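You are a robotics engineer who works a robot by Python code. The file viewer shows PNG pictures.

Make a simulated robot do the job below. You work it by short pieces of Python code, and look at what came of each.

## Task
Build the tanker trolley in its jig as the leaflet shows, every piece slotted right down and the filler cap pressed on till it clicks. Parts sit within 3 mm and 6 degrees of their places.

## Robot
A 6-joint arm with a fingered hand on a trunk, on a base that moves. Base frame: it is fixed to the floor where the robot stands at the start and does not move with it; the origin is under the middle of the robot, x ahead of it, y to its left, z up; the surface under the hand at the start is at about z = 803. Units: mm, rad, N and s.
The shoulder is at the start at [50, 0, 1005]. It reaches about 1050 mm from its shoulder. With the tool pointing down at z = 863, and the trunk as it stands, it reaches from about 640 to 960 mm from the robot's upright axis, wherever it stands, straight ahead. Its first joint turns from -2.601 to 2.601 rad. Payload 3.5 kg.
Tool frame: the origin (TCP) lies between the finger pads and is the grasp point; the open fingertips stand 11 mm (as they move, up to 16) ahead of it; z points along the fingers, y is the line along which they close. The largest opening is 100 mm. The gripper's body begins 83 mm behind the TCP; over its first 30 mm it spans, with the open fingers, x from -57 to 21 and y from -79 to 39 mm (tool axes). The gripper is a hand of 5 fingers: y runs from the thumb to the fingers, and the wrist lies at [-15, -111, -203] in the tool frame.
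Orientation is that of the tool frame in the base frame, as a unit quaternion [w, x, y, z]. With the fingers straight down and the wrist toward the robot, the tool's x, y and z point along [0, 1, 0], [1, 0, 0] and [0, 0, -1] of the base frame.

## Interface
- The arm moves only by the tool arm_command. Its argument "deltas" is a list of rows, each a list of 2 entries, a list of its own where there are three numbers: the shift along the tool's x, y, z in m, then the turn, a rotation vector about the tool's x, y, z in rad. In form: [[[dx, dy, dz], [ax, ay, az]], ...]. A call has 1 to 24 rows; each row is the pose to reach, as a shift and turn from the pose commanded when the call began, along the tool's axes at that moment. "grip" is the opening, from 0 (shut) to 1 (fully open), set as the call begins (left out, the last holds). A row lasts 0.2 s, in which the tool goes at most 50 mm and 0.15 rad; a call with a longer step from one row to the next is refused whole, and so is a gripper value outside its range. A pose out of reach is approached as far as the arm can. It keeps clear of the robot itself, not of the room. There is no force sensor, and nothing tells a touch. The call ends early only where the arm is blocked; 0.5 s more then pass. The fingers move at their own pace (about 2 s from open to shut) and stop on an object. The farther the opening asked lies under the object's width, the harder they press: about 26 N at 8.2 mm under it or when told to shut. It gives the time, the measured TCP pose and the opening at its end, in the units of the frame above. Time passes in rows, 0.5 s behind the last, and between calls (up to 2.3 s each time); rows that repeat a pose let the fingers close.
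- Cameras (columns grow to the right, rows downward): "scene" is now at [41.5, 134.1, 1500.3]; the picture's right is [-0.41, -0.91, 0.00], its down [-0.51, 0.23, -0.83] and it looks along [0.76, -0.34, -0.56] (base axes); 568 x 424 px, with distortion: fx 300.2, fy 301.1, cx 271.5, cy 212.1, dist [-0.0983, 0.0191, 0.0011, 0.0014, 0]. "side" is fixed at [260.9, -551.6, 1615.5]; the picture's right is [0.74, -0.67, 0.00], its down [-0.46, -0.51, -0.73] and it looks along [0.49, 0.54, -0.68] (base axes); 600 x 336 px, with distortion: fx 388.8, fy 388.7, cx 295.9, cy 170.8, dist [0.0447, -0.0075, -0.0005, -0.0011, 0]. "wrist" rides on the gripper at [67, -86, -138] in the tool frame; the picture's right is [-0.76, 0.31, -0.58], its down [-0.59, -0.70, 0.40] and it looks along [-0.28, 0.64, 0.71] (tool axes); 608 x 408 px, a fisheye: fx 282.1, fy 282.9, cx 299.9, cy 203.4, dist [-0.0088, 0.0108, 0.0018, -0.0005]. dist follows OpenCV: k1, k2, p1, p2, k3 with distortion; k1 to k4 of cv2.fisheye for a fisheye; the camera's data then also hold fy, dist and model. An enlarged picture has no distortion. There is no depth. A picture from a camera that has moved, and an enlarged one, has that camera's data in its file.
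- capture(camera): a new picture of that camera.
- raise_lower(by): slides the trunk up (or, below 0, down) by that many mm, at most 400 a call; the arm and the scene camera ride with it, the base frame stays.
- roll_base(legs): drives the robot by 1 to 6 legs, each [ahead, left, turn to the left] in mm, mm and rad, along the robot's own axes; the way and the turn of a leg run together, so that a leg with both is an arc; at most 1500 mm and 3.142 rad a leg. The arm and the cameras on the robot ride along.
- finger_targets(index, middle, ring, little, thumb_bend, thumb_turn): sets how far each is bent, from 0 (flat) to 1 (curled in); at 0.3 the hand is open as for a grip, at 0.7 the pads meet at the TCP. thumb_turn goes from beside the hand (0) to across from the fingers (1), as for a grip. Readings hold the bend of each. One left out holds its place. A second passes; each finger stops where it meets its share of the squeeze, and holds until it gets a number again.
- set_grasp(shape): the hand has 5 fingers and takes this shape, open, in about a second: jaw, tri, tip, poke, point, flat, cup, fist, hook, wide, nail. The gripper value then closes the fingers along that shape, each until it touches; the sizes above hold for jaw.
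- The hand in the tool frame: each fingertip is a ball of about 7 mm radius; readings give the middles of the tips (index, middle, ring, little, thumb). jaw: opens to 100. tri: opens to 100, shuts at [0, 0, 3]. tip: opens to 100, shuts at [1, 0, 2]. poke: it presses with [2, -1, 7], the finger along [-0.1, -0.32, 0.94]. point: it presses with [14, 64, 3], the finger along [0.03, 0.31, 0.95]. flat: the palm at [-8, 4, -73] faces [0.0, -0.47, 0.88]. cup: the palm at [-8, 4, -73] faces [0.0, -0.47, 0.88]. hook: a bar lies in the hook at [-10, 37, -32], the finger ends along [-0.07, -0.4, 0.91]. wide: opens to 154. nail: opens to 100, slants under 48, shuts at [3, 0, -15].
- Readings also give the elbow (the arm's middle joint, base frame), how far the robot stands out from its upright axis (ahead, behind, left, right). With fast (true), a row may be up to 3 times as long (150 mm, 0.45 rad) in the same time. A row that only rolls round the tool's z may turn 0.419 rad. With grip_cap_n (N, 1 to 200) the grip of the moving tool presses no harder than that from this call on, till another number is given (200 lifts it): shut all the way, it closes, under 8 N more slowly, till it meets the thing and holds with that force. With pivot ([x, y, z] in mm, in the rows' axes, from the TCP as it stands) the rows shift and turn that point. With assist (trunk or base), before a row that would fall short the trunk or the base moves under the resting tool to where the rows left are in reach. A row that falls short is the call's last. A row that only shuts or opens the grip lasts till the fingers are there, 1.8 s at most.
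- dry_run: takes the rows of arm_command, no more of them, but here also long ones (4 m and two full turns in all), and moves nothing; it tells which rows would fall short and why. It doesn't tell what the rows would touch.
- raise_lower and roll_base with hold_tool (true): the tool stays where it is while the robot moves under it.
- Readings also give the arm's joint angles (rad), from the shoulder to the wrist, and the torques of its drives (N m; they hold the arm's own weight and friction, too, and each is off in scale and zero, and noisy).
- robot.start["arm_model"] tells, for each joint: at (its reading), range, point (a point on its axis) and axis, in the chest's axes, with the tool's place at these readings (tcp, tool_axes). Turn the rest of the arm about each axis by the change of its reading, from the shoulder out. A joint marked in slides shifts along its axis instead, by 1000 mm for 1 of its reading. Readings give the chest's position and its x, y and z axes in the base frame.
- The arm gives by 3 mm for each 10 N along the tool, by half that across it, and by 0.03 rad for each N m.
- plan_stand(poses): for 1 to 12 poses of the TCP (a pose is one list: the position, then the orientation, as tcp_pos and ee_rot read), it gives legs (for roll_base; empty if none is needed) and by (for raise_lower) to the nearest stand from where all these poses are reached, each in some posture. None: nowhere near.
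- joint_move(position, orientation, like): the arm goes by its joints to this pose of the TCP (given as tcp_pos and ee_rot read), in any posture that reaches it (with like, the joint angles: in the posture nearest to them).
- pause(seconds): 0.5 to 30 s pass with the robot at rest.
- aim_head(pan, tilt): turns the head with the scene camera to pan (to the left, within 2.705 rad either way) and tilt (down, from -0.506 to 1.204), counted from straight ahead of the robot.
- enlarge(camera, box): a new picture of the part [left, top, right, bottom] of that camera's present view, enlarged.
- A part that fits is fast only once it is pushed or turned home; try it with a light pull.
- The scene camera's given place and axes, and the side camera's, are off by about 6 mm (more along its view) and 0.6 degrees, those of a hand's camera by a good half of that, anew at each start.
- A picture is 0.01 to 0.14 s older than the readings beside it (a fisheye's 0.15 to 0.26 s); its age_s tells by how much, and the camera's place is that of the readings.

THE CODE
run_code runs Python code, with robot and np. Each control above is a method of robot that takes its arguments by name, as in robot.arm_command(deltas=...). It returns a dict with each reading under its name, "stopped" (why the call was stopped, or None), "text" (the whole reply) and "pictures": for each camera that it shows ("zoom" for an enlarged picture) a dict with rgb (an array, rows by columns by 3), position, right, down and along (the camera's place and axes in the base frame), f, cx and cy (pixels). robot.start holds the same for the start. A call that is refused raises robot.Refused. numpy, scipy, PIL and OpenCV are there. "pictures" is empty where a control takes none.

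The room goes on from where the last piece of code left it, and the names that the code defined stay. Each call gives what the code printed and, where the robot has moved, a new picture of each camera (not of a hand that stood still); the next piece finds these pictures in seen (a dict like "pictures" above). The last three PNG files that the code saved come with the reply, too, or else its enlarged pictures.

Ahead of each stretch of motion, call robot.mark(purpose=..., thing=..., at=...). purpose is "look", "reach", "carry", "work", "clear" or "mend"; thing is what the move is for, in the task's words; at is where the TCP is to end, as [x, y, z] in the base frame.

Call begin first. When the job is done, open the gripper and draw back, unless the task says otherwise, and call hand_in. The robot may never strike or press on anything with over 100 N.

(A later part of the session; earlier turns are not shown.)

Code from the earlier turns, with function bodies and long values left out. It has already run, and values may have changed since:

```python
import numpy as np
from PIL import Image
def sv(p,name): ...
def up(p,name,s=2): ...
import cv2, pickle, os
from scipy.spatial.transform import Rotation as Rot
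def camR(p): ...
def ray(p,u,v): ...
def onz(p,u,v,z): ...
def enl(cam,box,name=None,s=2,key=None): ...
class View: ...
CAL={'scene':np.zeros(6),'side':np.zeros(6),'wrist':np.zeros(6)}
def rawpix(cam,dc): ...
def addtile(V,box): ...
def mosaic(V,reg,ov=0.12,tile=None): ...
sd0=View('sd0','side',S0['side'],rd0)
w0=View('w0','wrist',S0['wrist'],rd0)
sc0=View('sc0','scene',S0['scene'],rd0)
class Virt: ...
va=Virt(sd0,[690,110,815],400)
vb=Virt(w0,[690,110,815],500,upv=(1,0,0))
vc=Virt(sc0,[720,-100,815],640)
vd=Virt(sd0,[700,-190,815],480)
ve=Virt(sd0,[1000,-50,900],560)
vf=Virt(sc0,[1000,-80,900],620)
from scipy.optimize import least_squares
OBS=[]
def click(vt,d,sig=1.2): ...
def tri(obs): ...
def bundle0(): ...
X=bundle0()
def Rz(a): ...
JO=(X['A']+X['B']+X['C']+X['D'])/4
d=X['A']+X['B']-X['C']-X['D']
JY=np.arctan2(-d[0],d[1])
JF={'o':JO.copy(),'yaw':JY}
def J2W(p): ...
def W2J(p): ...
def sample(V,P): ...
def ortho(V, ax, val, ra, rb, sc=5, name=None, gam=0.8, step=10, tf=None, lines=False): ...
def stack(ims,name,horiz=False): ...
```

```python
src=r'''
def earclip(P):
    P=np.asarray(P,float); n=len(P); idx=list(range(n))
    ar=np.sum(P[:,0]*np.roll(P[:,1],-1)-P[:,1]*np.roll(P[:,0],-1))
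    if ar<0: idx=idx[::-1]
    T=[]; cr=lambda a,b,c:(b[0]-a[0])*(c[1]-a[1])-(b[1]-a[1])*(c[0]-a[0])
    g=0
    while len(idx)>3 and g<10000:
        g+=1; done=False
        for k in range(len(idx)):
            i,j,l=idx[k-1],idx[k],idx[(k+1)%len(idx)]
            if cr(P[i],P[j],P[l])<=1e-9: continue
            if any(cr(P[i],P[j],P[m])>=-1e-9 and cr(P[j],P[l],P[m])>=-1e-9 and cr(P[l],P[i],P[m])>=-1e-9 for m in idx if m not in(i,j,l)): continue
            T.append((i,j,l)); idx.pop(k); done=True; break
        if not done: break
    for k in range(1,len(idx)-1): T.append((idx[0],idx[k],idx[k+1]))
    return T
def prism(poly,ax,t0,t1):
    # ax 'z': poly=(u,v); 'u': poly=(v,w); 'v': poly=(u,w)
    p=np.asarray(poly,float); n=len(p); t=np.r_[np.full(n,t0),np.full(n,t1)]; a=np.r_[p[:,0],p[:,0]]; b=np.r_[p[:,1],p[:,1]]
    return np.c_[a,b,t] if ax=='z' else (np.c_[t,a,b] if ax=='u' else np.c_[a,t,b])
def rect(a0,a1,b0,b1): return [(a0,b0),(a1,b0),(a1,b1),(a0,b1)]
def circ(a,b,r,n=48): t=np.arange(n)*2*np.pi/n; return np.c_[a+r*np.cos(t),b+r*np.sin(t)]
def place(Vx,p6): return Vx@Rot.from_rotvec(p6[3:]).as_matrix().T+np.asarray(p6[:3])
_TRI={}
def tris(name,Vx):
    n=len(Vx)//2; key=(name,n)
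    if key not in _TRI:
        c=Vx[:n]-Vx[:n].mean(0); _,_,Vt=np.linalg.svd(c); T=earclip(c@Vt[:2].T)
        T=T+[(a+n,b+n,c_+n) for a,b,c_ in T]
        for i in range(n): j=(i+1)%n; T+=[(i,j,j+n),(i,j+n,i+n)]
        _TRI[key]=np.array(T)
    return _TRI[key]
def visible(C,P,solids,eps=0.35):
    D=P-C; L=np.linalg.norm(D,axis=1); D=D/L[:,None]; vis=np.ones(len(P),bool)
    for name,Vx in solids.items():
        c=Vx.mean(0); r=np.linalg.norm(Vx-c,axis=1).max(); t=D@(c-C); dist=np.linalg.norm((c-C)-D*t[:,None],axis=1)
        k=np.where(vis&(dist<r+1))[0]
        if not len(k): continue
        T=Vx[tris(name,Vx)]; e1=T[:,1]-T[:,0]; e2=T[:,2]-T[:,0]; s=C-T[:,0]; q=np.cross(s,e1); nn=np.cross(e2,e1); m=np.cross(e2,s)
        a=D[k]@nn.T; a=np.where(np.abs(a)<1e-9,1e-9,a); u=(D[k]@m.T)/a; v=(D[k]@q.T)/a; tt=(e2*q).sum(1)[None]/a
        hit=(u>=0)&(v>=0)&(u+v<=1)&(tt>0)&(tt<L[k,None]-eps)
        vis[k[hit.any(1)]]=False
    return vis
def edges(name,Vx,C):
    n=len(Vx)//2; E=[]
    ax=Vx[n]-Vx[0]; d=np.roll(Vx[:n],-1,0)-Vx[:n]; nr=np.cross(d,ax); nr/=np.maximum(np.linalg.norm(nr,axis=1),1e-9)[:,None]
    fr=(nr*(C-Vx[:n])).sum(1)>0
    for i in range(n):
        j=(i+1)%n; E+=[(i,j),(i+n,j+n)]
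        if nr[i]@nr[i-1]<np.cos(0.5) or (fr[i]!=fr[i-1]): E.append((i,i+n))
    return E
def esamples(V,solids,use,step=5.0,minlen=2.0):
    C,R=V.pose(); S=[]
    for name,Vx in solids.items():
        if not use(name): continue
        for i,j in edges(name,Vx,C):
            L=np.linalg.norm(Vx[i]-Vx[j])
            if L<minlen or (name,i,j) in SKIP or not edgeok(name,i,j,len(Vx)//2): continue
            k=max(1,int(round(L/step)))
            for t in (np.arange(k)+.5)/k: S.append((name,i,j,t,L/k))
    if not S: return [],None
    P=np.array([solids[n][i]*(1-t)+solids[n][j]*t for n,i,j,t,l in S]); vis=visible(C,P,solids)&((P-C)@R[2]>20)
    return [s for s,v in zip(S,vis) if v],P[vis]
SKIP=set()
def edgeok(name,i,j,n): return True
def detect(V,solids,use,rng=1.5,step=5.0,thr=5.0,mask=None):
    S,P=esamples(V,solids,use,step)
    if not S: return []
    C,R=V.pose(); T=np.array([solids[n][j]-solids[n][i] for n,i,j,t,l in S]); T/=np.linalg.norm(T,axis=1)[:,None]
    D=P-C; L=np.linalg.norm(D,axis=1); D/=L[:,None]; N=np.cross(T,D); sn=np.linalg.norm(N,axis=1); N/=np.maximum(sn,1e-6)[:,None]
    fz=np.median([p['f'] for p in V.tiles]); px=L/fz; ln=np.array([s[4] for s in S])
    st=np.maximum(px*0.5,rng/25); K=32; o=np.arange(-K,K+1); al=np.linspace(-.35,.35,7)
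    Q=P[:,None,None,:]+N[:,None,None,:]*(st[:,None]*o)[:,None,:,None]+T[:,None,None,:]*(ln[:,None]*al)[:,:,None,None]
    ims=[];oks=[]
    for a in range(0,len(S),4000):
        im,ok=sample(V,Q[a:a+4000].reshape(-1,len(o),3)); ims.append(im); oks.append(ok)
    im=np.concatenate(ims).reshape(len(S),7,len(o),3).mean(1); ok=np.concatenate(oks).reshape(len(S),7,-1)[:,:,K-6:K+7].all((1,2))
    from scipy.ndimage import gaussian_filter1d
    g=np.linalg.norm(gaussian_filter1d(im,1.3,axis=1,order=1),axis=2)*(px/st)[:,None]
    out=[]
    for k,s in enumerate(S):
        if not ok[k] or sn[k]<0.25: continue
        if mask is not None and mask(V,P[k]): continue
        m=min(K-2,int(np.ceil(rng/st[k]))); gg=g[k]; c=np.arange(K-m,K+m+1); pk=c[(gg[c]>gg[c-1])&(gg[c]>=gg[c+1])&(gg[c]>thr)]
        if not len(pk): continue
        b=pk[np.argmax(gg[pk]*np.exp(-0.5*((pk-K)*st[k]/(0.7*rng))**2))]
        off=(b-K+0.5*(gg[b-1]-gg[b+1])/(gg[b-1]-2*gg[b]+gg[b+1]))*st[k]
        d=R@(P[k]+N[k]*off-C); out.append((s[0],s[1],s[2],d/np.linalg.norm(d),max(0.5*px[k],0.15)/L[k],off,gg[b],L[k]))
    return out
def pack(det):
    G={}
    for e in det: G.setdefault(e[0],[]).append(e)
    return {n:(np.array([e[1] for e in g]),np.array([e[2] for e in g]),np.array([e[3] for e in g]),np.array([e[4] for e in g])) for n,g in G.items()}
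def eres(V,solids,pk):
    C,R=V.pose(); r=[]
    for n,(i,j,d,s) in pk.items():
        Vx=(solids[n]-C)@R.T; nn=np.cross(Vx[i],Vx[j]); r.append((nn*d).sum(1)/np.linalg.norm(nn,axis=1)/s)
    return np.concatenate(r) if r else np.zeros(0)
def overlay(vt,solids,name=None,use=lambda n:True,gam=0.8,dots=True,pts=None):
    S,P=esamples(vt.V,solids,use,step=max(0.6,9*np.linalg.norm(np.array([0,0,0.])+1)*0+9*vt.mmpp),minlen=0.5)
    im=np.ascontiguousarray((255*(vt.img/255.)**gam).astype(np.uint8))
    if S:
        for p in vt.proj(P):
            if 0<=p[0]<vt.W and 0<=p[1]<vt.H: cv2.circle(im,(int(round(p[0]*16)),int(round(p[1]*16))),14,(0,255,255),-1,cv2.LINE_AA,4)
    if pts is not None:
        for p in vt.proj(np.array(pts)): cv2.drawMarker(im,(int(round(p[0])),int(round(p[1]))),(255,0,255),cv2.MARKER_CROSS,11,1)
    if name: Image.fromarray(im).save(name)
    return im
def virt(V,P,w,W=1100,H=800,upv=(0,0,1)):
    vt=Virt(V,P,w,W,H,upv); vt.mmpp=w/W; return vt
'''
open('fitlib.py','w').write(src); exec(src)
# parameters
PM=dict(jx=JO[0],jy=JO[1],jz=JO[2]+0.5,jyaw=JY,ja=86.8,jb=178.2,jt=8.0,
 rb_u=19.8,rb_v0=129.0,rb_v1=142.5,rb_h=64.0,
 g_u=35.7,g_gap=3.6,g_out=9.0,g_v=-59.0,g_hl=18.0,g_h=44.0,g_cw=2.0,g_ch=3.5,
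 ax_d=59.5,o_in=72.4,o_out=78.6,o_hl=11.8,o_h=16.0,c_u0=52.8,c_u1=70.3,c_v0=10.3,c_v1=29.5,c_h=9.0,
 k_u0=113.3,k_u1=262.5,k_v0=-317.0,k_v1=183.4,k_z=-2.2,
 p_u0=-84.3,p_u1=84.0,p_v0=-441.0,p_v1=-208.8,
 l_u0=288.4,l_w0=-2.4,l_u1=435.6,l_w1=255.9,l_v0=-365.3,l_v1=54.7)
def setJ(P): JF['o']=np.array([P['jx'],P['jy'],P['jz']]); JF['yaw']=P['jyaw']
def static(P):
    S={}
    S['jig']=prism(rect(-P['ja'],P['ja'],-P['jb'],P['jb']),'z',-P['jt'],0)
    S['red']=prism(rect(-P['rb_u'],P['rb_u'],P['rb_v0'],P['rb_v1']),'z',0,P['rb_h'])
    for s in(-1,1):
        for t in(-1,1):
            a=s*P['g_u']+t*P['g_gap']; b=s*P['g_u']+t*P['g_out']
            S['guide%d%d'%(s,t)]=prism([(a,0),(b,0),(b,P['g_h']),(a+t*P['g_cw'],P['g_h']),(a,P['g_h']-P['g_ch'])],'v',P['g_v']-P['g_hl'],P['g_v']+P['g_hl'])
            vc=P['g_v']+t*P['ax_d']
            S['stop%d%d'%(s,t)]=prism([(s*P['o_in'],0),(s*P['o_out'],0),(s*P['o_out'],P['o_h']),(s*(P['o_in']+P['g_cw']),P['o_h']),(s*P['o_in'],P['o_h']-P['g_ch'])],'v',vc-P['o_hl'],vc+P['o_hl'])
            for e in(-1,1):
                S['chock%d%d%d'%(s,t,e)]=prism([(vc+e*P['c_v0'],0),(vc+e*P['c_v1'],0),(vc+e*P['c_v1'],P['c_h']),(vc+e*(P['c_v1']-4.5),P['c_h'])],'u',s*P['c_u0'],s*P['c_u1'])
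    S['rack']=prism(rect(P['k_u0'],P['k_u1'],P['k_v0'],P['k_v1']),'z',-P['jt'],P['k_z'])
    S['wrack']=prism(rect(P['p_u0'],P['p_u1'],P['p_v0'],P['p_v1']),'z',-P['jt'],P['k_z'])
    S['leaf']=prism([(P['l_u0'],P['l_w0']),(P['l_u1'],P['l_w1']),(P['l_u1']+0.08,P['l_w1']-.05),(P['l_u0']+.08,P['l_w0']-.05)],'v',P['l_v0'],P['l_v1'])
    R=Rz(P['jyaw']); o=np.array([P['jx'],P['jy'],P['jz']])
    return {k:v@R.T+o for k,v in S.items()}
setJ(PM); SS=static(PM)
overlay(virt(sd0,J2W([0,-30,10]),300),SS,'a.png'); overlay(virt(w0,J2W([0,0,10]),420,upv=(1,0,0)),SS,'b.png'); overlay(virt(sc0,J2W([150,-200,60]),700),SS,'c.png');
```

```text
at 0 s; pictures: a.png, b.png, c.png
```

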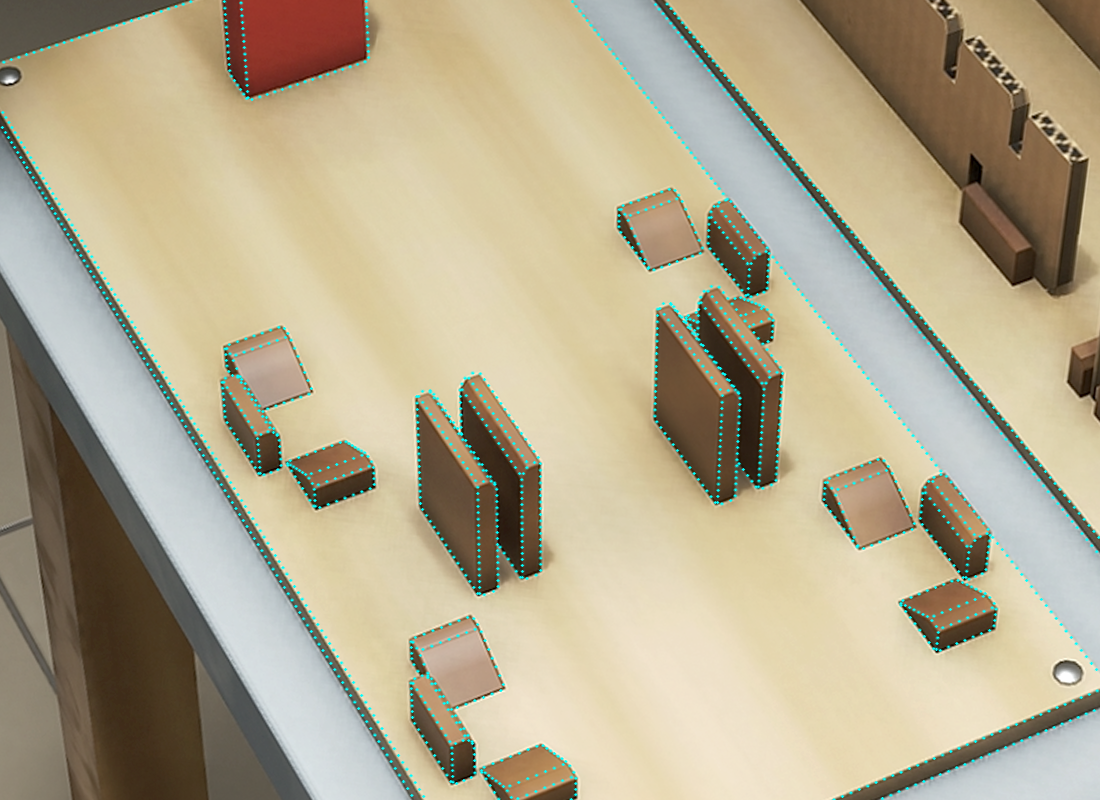

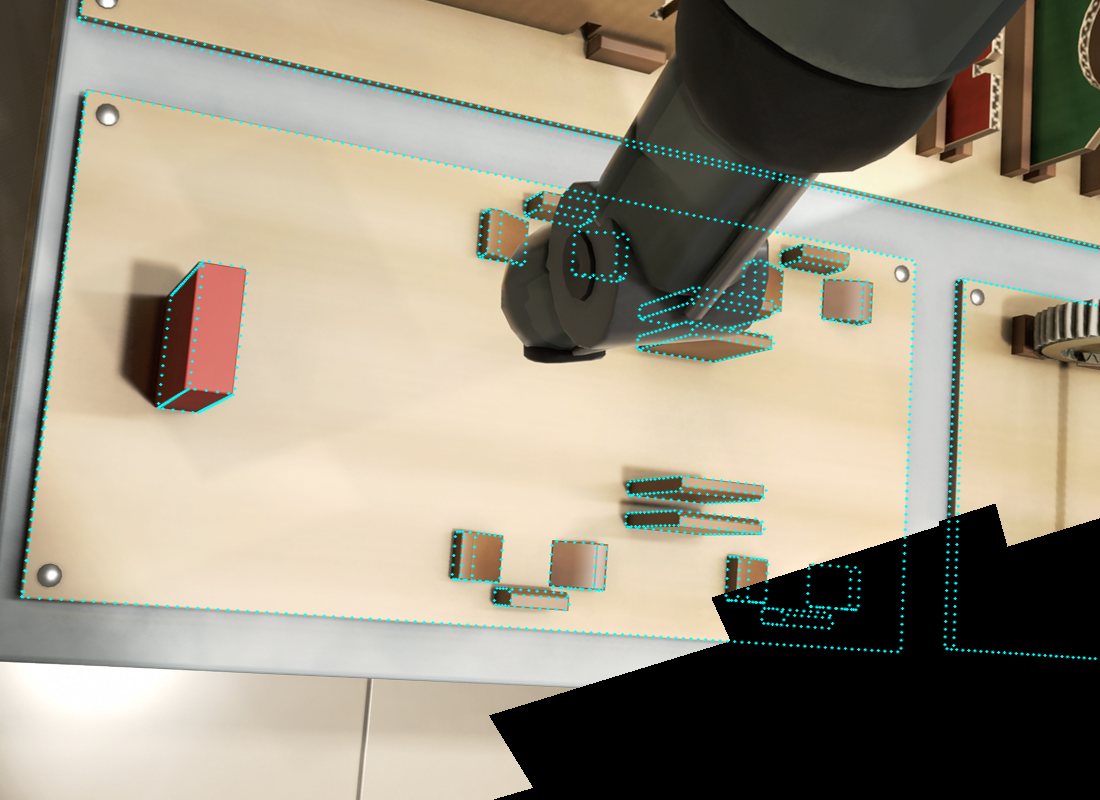

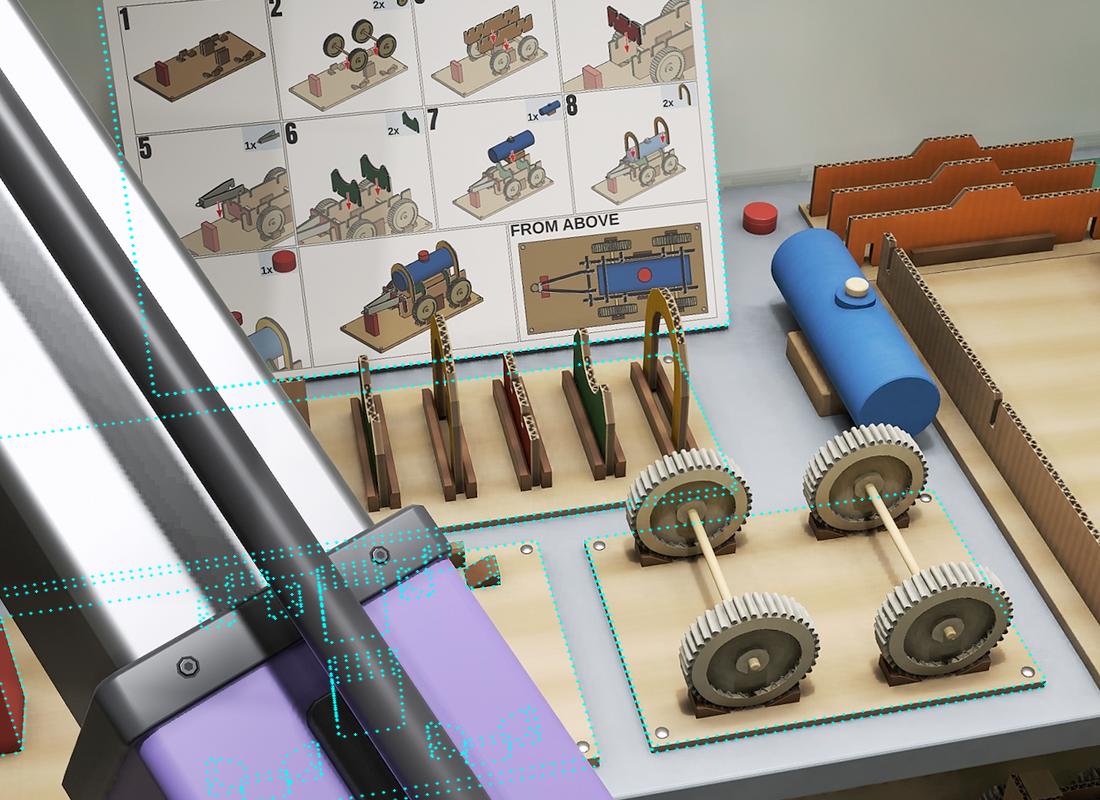

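```python
stack([ortho(w0,'z',14,(185,95),(295,450),5),ortho(sd0,'z',14,(185,95),(295,450),5)],'a.png',True)
v1=virt(sd0,J2W([260,-432,30]),330); v1.save('b.png',gam=0.7)
v2=virt(sc0,J2W([250,-432,30]),260); v2.save('c.png',gam=0.7)
```

```text
at 0 s; pictures: a.png, b.png, c.png
```

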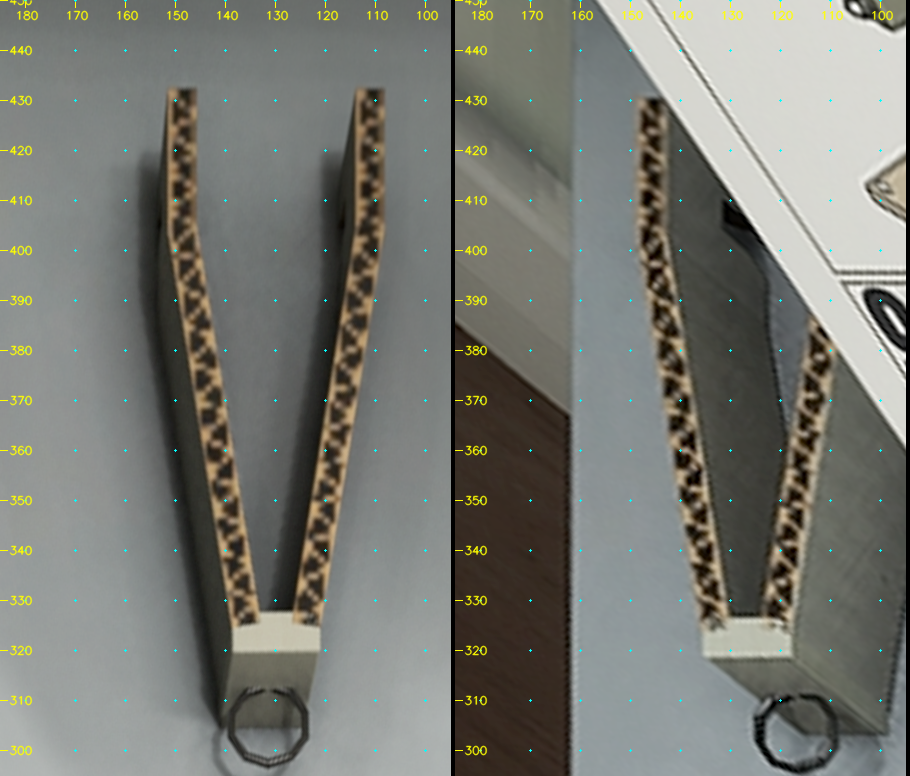

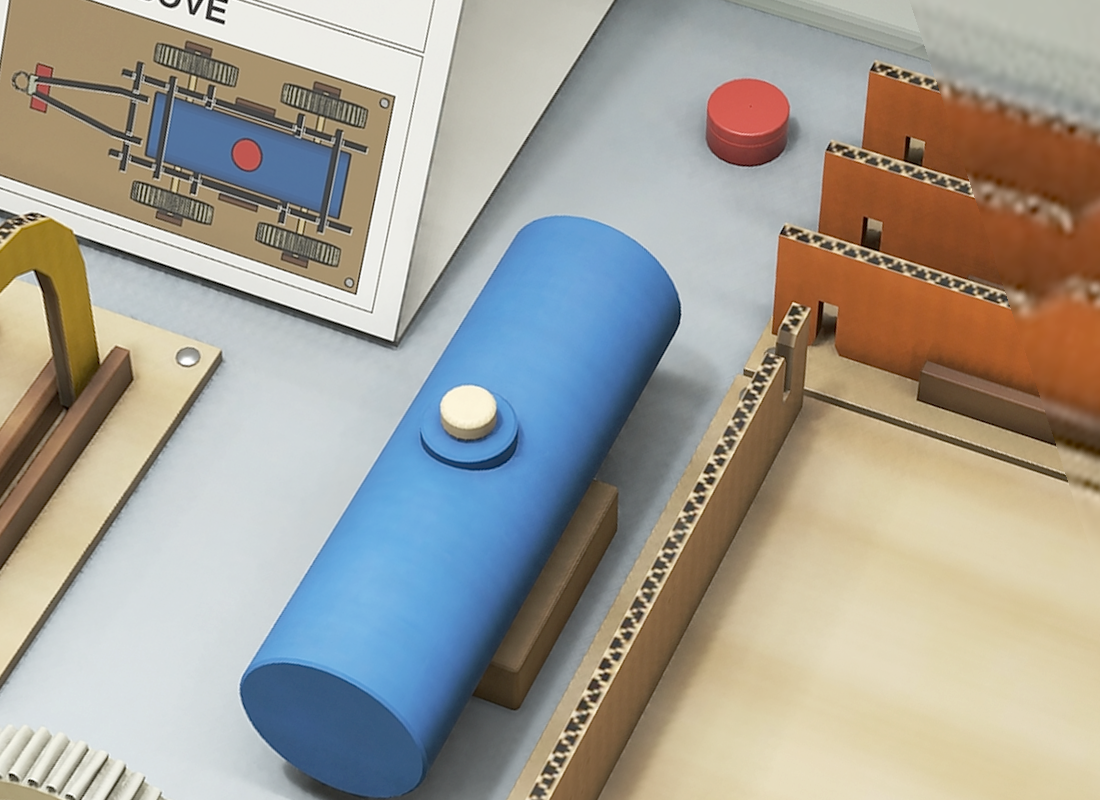

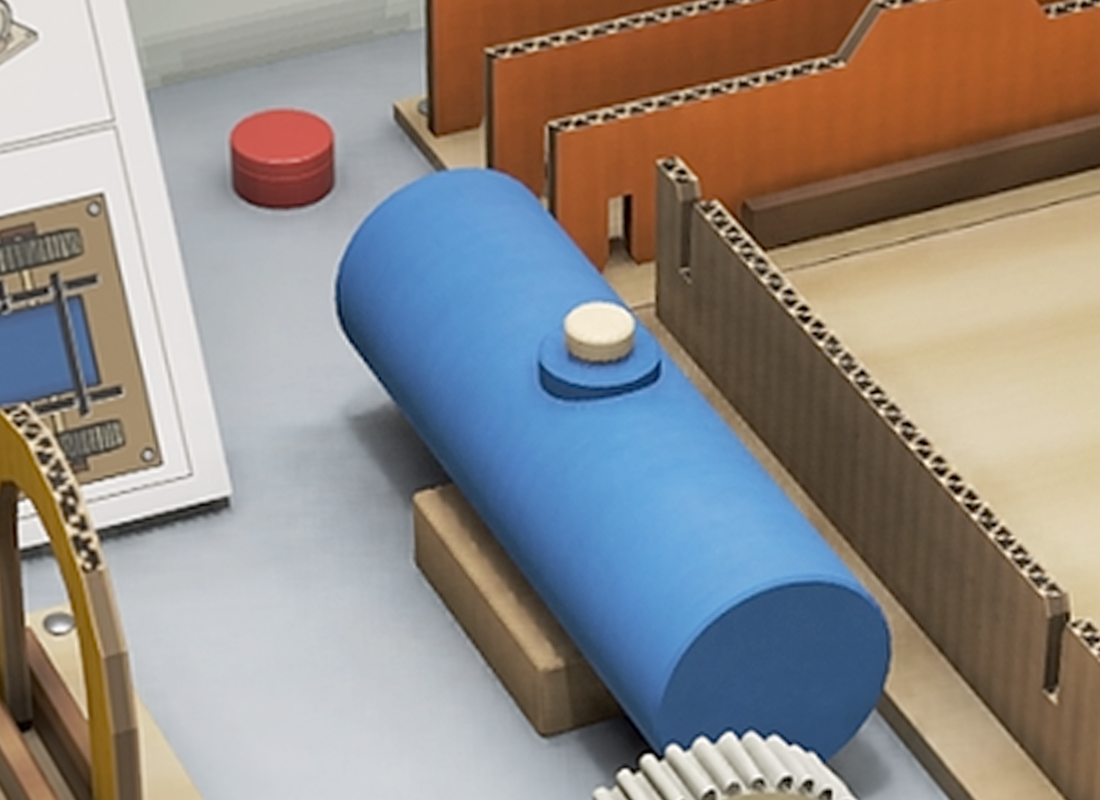

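```python
src=r'''
def slot_top(c,H,w,d,cw,ch): # going toward smaller coordinate, along the top
    return [(c+w/2+cw,H),(c+w/2,H-ch),(c+w/2,H-d),(c-w/2,H-d),(c-w/2,H-ch),(c-w/2-cw,H)]
def slot_bot(c,w,d,cw,ch):
    return [(c-w/2-cw,0),(c-w/2,ch),(c-w/2,d),(c+w/2,d),(c+w/2,ch),(c+w/2+cw,0)]
def shape(kind,P):
    t=P['t']/2; w=P['sw']; cw=P['s_cw']; ch=P['s_ch']
    if kind=='rail':
        H=P['r_h']; D=2*P['ax_d']
        p=[(P['r_v0'],0)]+slot_bot(-D,P['r_nw'],P['r_nd'],cw,ch)+slot_bot(0,P['r_nw'],P['r_nd'],cw,ch)+[(P['r_v1']-P['r_c'],0),(P['r_v1'],P['r_c']),(P['r_v1'],H)]
        for c in (P['r_s0'],P['r_s1'],-P['r_s2'],-D+P['r_s2'],-D-P['r_s1']): p+=slot_top(c,H,w,P['r_sd'],cw,ch)
        return {'':prism(p+[(P['r_v0'],H)],'u',-t,t)}
    if kind in('cross','saddle'):
        a=P['x_a']; p=[(-a,0)]+slot_bot(-P['g_u'],w,P['x_sd'],cw,ch)+slot_bot(P['g_u'],w,P['x_sd'],cw,ch)+[(a,0)]
        if kind=='cross':
            H=P['x_h']; p+=[(a,H)]+slot_top(P['d_b'],H,w,P['x_td'],cw,ch)+slot_top(-P['d_b'],H,w,P['x_td'],cw,ch)+[(-a,H)]
        else:
            H=P['sa_h']; r=P['sa_r']; zc=P['sa_b']+r; th=np.arccos((zc-H)/r); an=np.linspace(th,-th,13)
            p+=[(a,P['sa_h1']),(P['sa_a'],H)]+[(r*np.sin(x),zc-r*np.cos(x)) for x in an]+[(-P['sa_a'],H),(-a,P['sa_h1'])]
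        return {'':prism(p,'v',-t,t)}
    if kind=='hoop':
        ri,ro,zc=P['h_ri'],P['h_ro'],P['h_zc']; an=np.linspace(0,np.pi,9)
        p=[(ro,0)]+[(ro*np.cos(x),zc+P['h_zo']*np.sin(x)) for x in an]+[(-ro,0),(-ri,0)]+[(ri*np.cos(x),zc+P['h_zi']*np.sin(x)) for x in an[::-1]]+[(ri,0)]
        return {'':prism(p,'v',-t,t)}
    if kind=='wheels':
        return {'axle':prism(circ(0,0,P['w_ar'],16),'u',-P['w_al'],P['w_al']),'wa':prism(circ(0,0,P['w_r']),'u',-P['w_u1'],-P['w_u0']),'wb':prism(circ(0,0,P['w_r']),'u',P['w_u0'],P['w_u1'])}
    if kind=='tank':
        return {'body':prism(circ(0,P['t_z'],P['t_r']),'u',P['t_u0'],P['t_u1']),'block':prism(rect(-P['t_ba'],P['t_ba'],-P['t_bb'],P['t_bb']),'z',0,P['t_bh']),
                'collar':prism(circ(P['t_nu'],0,P['t_cr'],32),'z',P['t_z'],P['t_ch']),'neck':prism(circ(P['t_nu'],0,P['t_nr'],24),'z',P['t_ch'],P['t_nh'])}
    if kind=='cap': return {'':prism(circ(0,0,P['cap_r'],32),'z',0,P['cap_h'])}
    if kind=='draw':
        H=P['d_h']; b=P['d_b']; S={}; u0,u1,u2,u3=P['d_u0'],P['d_u1'],P['d_u2'],P['d_u3']; a=P['d_a']
        for s in(-1,1):
            S['arm%d'%s]=prism([(u1,s*(a-t)),(u2,s*(b-t)),(u2,s*(b+t)),(u1,s*(a+t))],'z',0,H)
            S['end%d'%s]=prism([(u2,0)]+slot_bot(0,w,P['d_sd'],cw,ch)+[(u3,0),(u3,H),(u2,H)],'v',s*b-t,s*b+t)
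        S['nose']=prism(rect(u0,u1,-P['d_n'],P['d_n']),'z',0,H)
        return S
KIND=dict(rail1='rail',rail2='rail',cross='cross',sad1='saddle',sad2='saddle',hoop1='hoop',hoop2='hoop',ws1='wheels',ws2='wheels',tank='tank',cap='cap',draw='draw')
AX6=('u','v','w','a','b','c')
def getp(P,n): return np.array([P[n+'.'+k] for k in AX6])
def setp(P,n,p):
    for k,x in zip(AX6,p): P[n+'.'+k]=float(x)
def partsol(P,n,suffix=''):
    R=Rz(P['jyaw']); o=np.array([P['jx'],P['jy'],P['jz']]); p=getp(P,n+suffix)
    return {n+':'+k:place(v,p)@R.T+o for k,v in shape(KIND[n],P).items()}
def holders(P):
    S={}
    for i in range(5):
        for s in(-1,1):
            c=P['hv0']-i*P['hdv']; S['hold%d%d'%(i,s)]=prism(rect(P['hu0'],P['hu1'],c+s*P['hgap'],c+s*P['hout']),'z',P['k_z'],P['hh'])
    for i,c in enumerate((P['ru1'],P['ru2'])):
        for j,vc in enumerate((P['rv1'],P['rv2'])):
            for s in(-1,1): S['rhold%d%d%d'%(i,j,s)]=prism(rect(c+s*P['hgap'],c+s*P['hout'],vc-P['rhl'],vc+P['rhl']),'z',P['k_z'],P['hh'])
    R=Rz(P['jyaw']); o=np.array([P['jx'],P['jy'],P['jz']])
    return {k:v@R.T+o for k,v in S.items()}
def world(P,parts=None):
    S=static(P); S.update(holders(P))
    for n in (KIND if parts is None else parts): S.update(partsol(P,n))
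    return S
'''
open('model.py','w').write(src); exec(src)
PM.update(t=5.3,sw=6.4,s_cw=1.8,s_ch=3.0,r_h=51.5,r_v0=-163.6,r_v1=65.0,r_c=10.5,r_nw=6.4,r_nd=16.5,r_s0=49.6,r_s1=17.8,r_s2=17.8,r_sd=17.5,
 x_a=48.6,x_sd=12.0,x_h=38.6,x_td=11.5,d_b=19.0,sa_h=60.0,sa_r=29.5,sa_b=39.0,sa_h1=44.3,sa_a=35.7,h_ri=30.0,h_ro=45.5,h_zc=56.5,h_zo=45.0,h_zi=29.5,
 w_ar=2.8,w_al=72.5,w_r=39.5,w_u0=54.0,w_u1=69.5,t_z=47.0,t_r=28.5,t_u0=-88.,t_u1=88.,t_ba=38.,t_bb=32.,t_bh=18.,t_nu=0.,t_cr=14.,t_ch=78.,t_nr=8.,t_nh=84.5,cap_r=14.,cap_h=17.,
 d_h=20.,d_u0=-99.,d_u1=-91.5,d_u2=-14.,d_u3=14.,d_a=6.0,d_n=8.8,d_sd=10.,
 hv0=-88.,hdv=49.9,hu0=137.5,hu1=240.5,hgap=3.2,hout=9.5,hh=8.5,ru1=153.5,ru2=218.,rv1=154.,rv2=-24.,rhl=15.)
kz=PM['k_z']
for n,p in dict(rail1=(153.4,114.6,kz),rail2=(218,114.6,kz),sad1=(188.5,-88.5,kz),hoop1=(188.5,-138.2,kz),cross=(188.5,-188,kz),sad2=(188.5,-238,kz),hoop2=(188.5,-288,kz),ws1=(0,-268,37),ws2=(0,-381.2,37),tank=(213,-428,-8),draw=(420,129.7,-8)).items(): setp(PM,n,list(p)+[0,0,0])
capP=W2J(tri([(v1.V,v1.dirs(748,105)),(v2.V,v2.dirs(282,136))])); print(capP)
setp(PM,'cap',[capP[0],capP[1],-8,0,0,0]); PM['cap_h']=capP[2]+8
print(W2J(tri([(v1.V,v1.dirs(334,731)),(v2.V,v2.dirs(775,680))])), W2J(tri([(v1.V,v1.dirs(468,406)),(v2.V,v2.dirs(600,323))])))
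SS=world(PM)
overlay(virt(sd0,J2W([240,-400,30]),380),SS,'a.png'); overlay(virt(sd0,J2W([200,-60,30]),400),SS,'b.png'); overlay(virt(sc0,J2W([130,-330,30]),480),SS,'c.png');
```

```text
[ 423.50301412 -431.84395173    6.65013571]
[ 122.13557788 -428.58893257   36.71597432] [ 212.93121996 -427.81816731   75.24950271]
at 0 s; pictures: a.png, b.png, c.png
```

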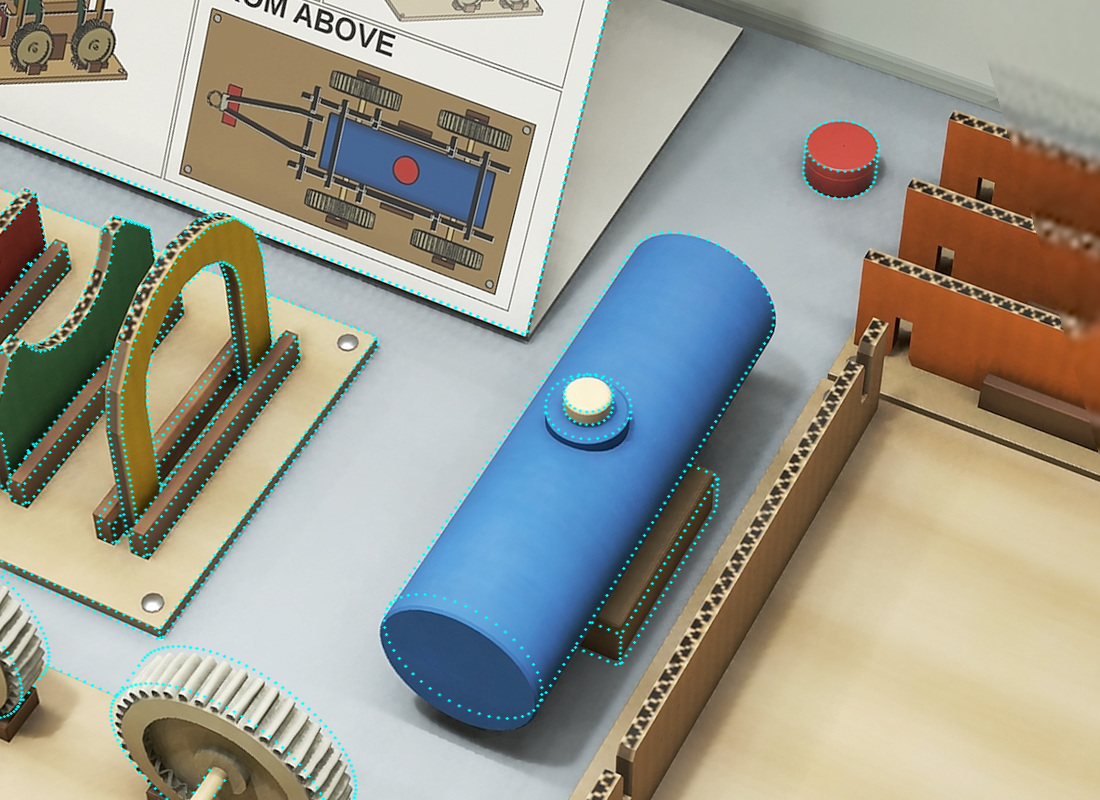

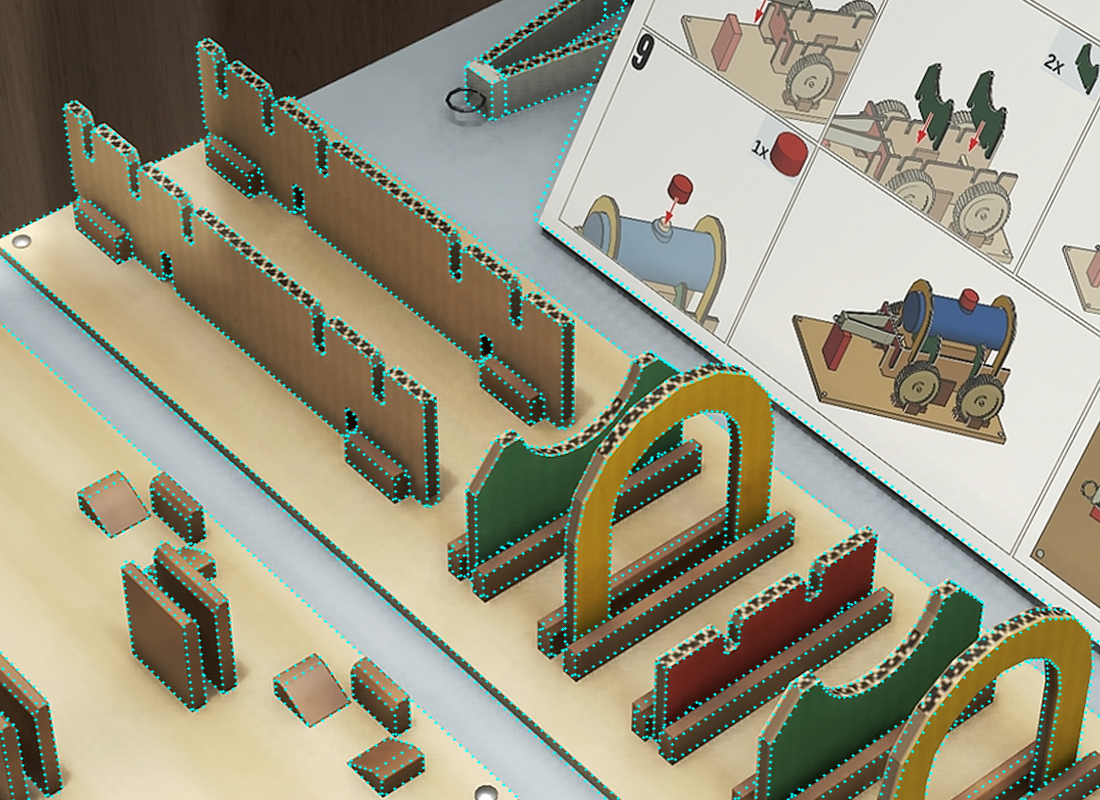

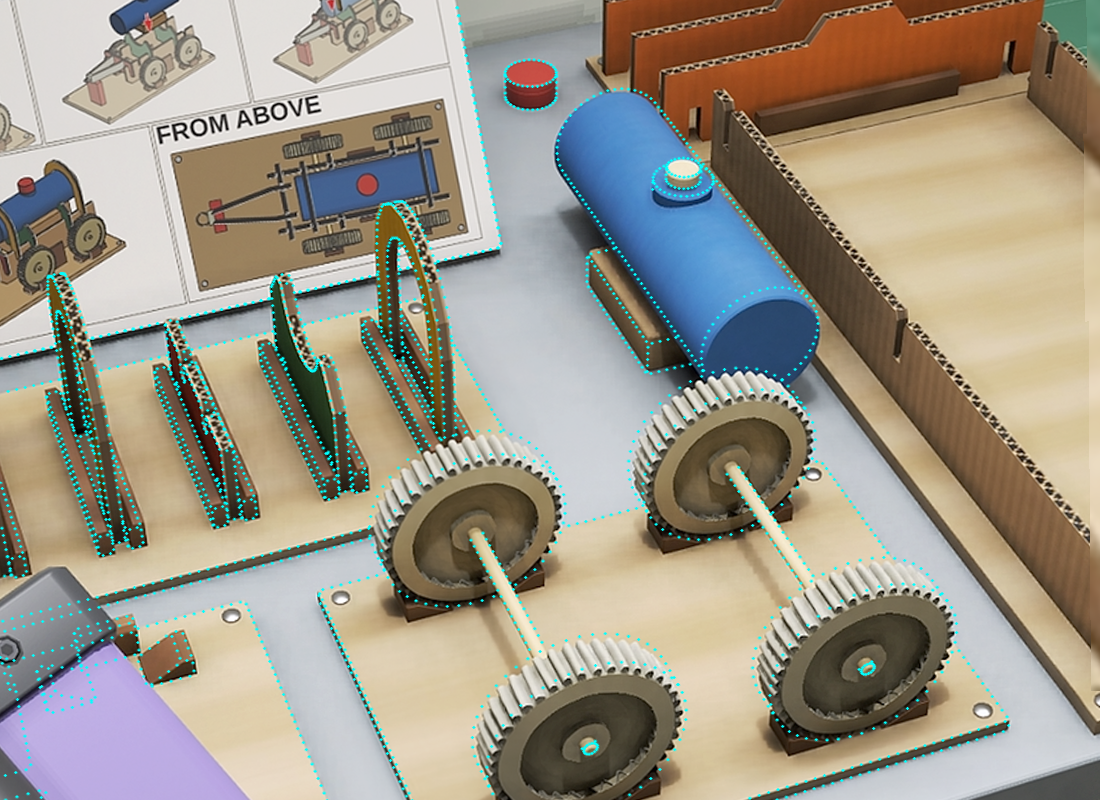

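```python
src=r'''
def q2R(q): return Rot.from_quat([q[1],q[2],q[3],q[0]]).as_matrix()
def R2q(R): x,y,z,w=Rot.from_matrix(R).as_quat(); return [w,x,y,z]
def capsules(rd,grow=0.0):
    p=np.array(rd['tcp_pos'],float); R=q2R(rd['ee_rot']); T=lambda x:p+R@np.array(x,float); C=[]
    tips=np.array(rd['fingertips'],float)
    for k,(t,x) in enumerate(zip(tips[:4],(10,-10,-28,-46))):
        mid=np.array([x,0.45*t[1]+29,-42+0.5*min(t[2],0)]); C+=[(T(t),T(mid),10.5),(T(mid),T([x,22,-88]),13)]
    t=tips[4]; mid=np.array([3,0.5*t[1]-27,-40]); C+=[(T(t),T(mid),12),(T(mid),T([0,-42,-85]),17),(T([0,-42,-85]),T([-5,-45,-115]),26)]
    C+=[(T([-5,5,-105]),T([-32,5,-105]),27),(T([-17,-30,-125]),T([-15,-70,-165]),42),(T([-15,-70,-165]),T([-15,-111,-203]),52)]
    sh=np.array(rd['chest position'])+np.array(rd['chest axes'])[0]*49.3; wr=T([-15,-111,-203]); d=(wr-sh)/np.linalg.norm(wr-sh)
    C+=[(wr-d*90,wr,55),(sh,wr-d*150,82)]
    return [(a,b,r+grow) for a,b,r in C],(T([67,-86,-138]),T([55,-95,-160]),27+grow)
def segdist(p0,p1,a,b):
    # p0 (3), p1 (N,3)
    u=p1-p0; v=b-a; w=p0-a; A=(u*u).sum(1); B=u@v; Cc=v@v+1e-9; D=u@w; E=v@w
    s=np.clip((B*E-Cc*D)/np.maximum(A*Cc-B*B,1e-9),0,1); t=np.clip((B*s+E)/Cc,0,1); s=np.clip((B*t-D)/A,0,1)
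    return np.linalg.norm(w+u*s[:,None]-t[:,None]*v,axis=1)
def robocc(V,P):
    P=np.atleast_2d(P); C,cam=capsules(V.rd); c0=V.pose()[0]; occ=np.zeros(len(P),bool)
    if V.cam!='wrist': C=C+[cam]
    for a,b,r in C: occ|=segdist(c0,P,a,b)<r
    return occ
_es=esamples
def esamples(V,solids,use,step=5.0,minlen=2.0):
    S,P=_es(V,solids,use,step,minlen)
    if not S: return S,P
    o=robocc(V,P); return [s for s,k in zip(S,o) if not k],P[~o]
_shape=shape
def shape(kind,P):
    S=_shape(kind,P)
    if kind=='wheels':
        for s in(-1,1):
            S['ro%d'%s]=prism(circ(0,0,P['w_r2']),'u',s*(P['w_u0']-.01),s*(P['w_u1']+.01)); S['ri%d'%s]=prism(circ(0,0,P['w_r3']),'u',s*(P['w_u0']-.02),s*(P['w_u1']+.02))
    return S
def useall(n): return not(n.endswith(':wa') or n.endswith(':wb'))
CSG={'scene':np.array([4,4,6,.007,.007,.007]),'side':np.array([4,4,6,.007,.007,.007]),'wrist':np.array([2,2,3,.004,.004,.004])}
def fit(views,free,build,rngs=(2.0,1.2,0.7),cams=(),vd={},use=useall,step=5.0,prior=None,extra=None,verbose=True,thr=5.0):
    # free: {param: sigma}; build(P,V)->solids ; vd: {view name: sigma6}
    keys=list(free); sg=np.array([free[k] for k in keys]); P0=np.array([(prior or {}).get(k,PM[k]) for k in keys]); vds=[V for V in views if V.name in vd]
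    def put(x):
        for k,v in zip(keys,P0+x[:len(keys)]*sg): PM[k]=float(v)
        i=len(keys)
        for c in cams: CAL[c]=x[i:i+6]*CSG[c]; i+=6
        for V in vds: V.d=x[i:i+6]*vd[V.name]; i+=6
    x=np.concatenate([(np.array([PM[k] for k in keys])-P0)/sg]+[CAL[c]/CSG[c] for c in cams]+[V.d/vd[V.name] for V in vds])
    for rng in rngs:
        put(x); B=build(PM,views); det={V.name:detect(V,B[V.name],use,rng,step,thr) for V in views}; pk={k:pack(d) for k,d in det.items()}
        def f(x):
            put(x); B=build(PM,views); return np.concatenate([eres(V,B[V.name],pk[V.name]) for V in views])
        for it in range(3):
            r=f(x); Jm=np.array([(f(x+e*1e-3)-r)/1e-3 for e in np.eye(len(x))]).T; dx=np.zeros(len(x))
            if extra is not None:
                put(x); r2=extra(); J2=[]
                for e in np.eye(len(x)): put(x+e*1e-3); J2.append((extra()-r2)/1e-3)
                J2=np.array(J2).T
            for k in range(12):
                rr=r+Jm@dx; w=0.25/(1+(rr/(1.0+1.2*max(rng-0.7,0)))**2); H=Jm.T@(Jm*w[:,None])+np.eye(len(x)); g=Jm.T@(w*r)+x
                if extra is not None: H=H+J2.T@J2; g=g+J2.T@r2
                dx=-np.linalg.solve(H,g)
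            x=x+dx
            if np.abs(Jm@dx).max()<0.5 if len(r) else True: break
        put(x); setJ(PM)
    B=build(PM,views)
    if verbose:
        for V in views:
            r=eres(V,B[V.name],pk[V.name]); print(V.name,'n',len(r),'med|r|',np.median(np.abs(r)).round(2) if len(r) else None,'in',(np.abs(r)<1.5).mean().round(2) if len(r) else None, 'd',V.d.round(4) if V.name in vd else '')
    sd=np.sqrt(np.diag(np.linalg.inv(H)))
    return dict(zip(keys,sd[:len(keys)]*sg)),det
'''
open('fit2.py','w').write(src); exec(src)
PM.update(w_r2=35.3,w_r3=26.7,t_z=45,t_u0=-90.5,t_u1=90.5,t_bb=30.5,t_ba=37.,t_ch=76.5,t_nh=83.5,w_r=39.)
SS=world(PM)
overlay(virt(sd0,J2W([50,-340,30]),380),SS,'a.png',use=useall); overlay(virt(w0,J2W([170,0,30]),560,upv=(1,0,0)),SS,'b.png',use=useall); overlay(virt(sc0,J2W([100,-150,30]),680),SS,'c.png',use=useall);
```

```text
at 0 s; pictures: a.png, b.png, c.png
```

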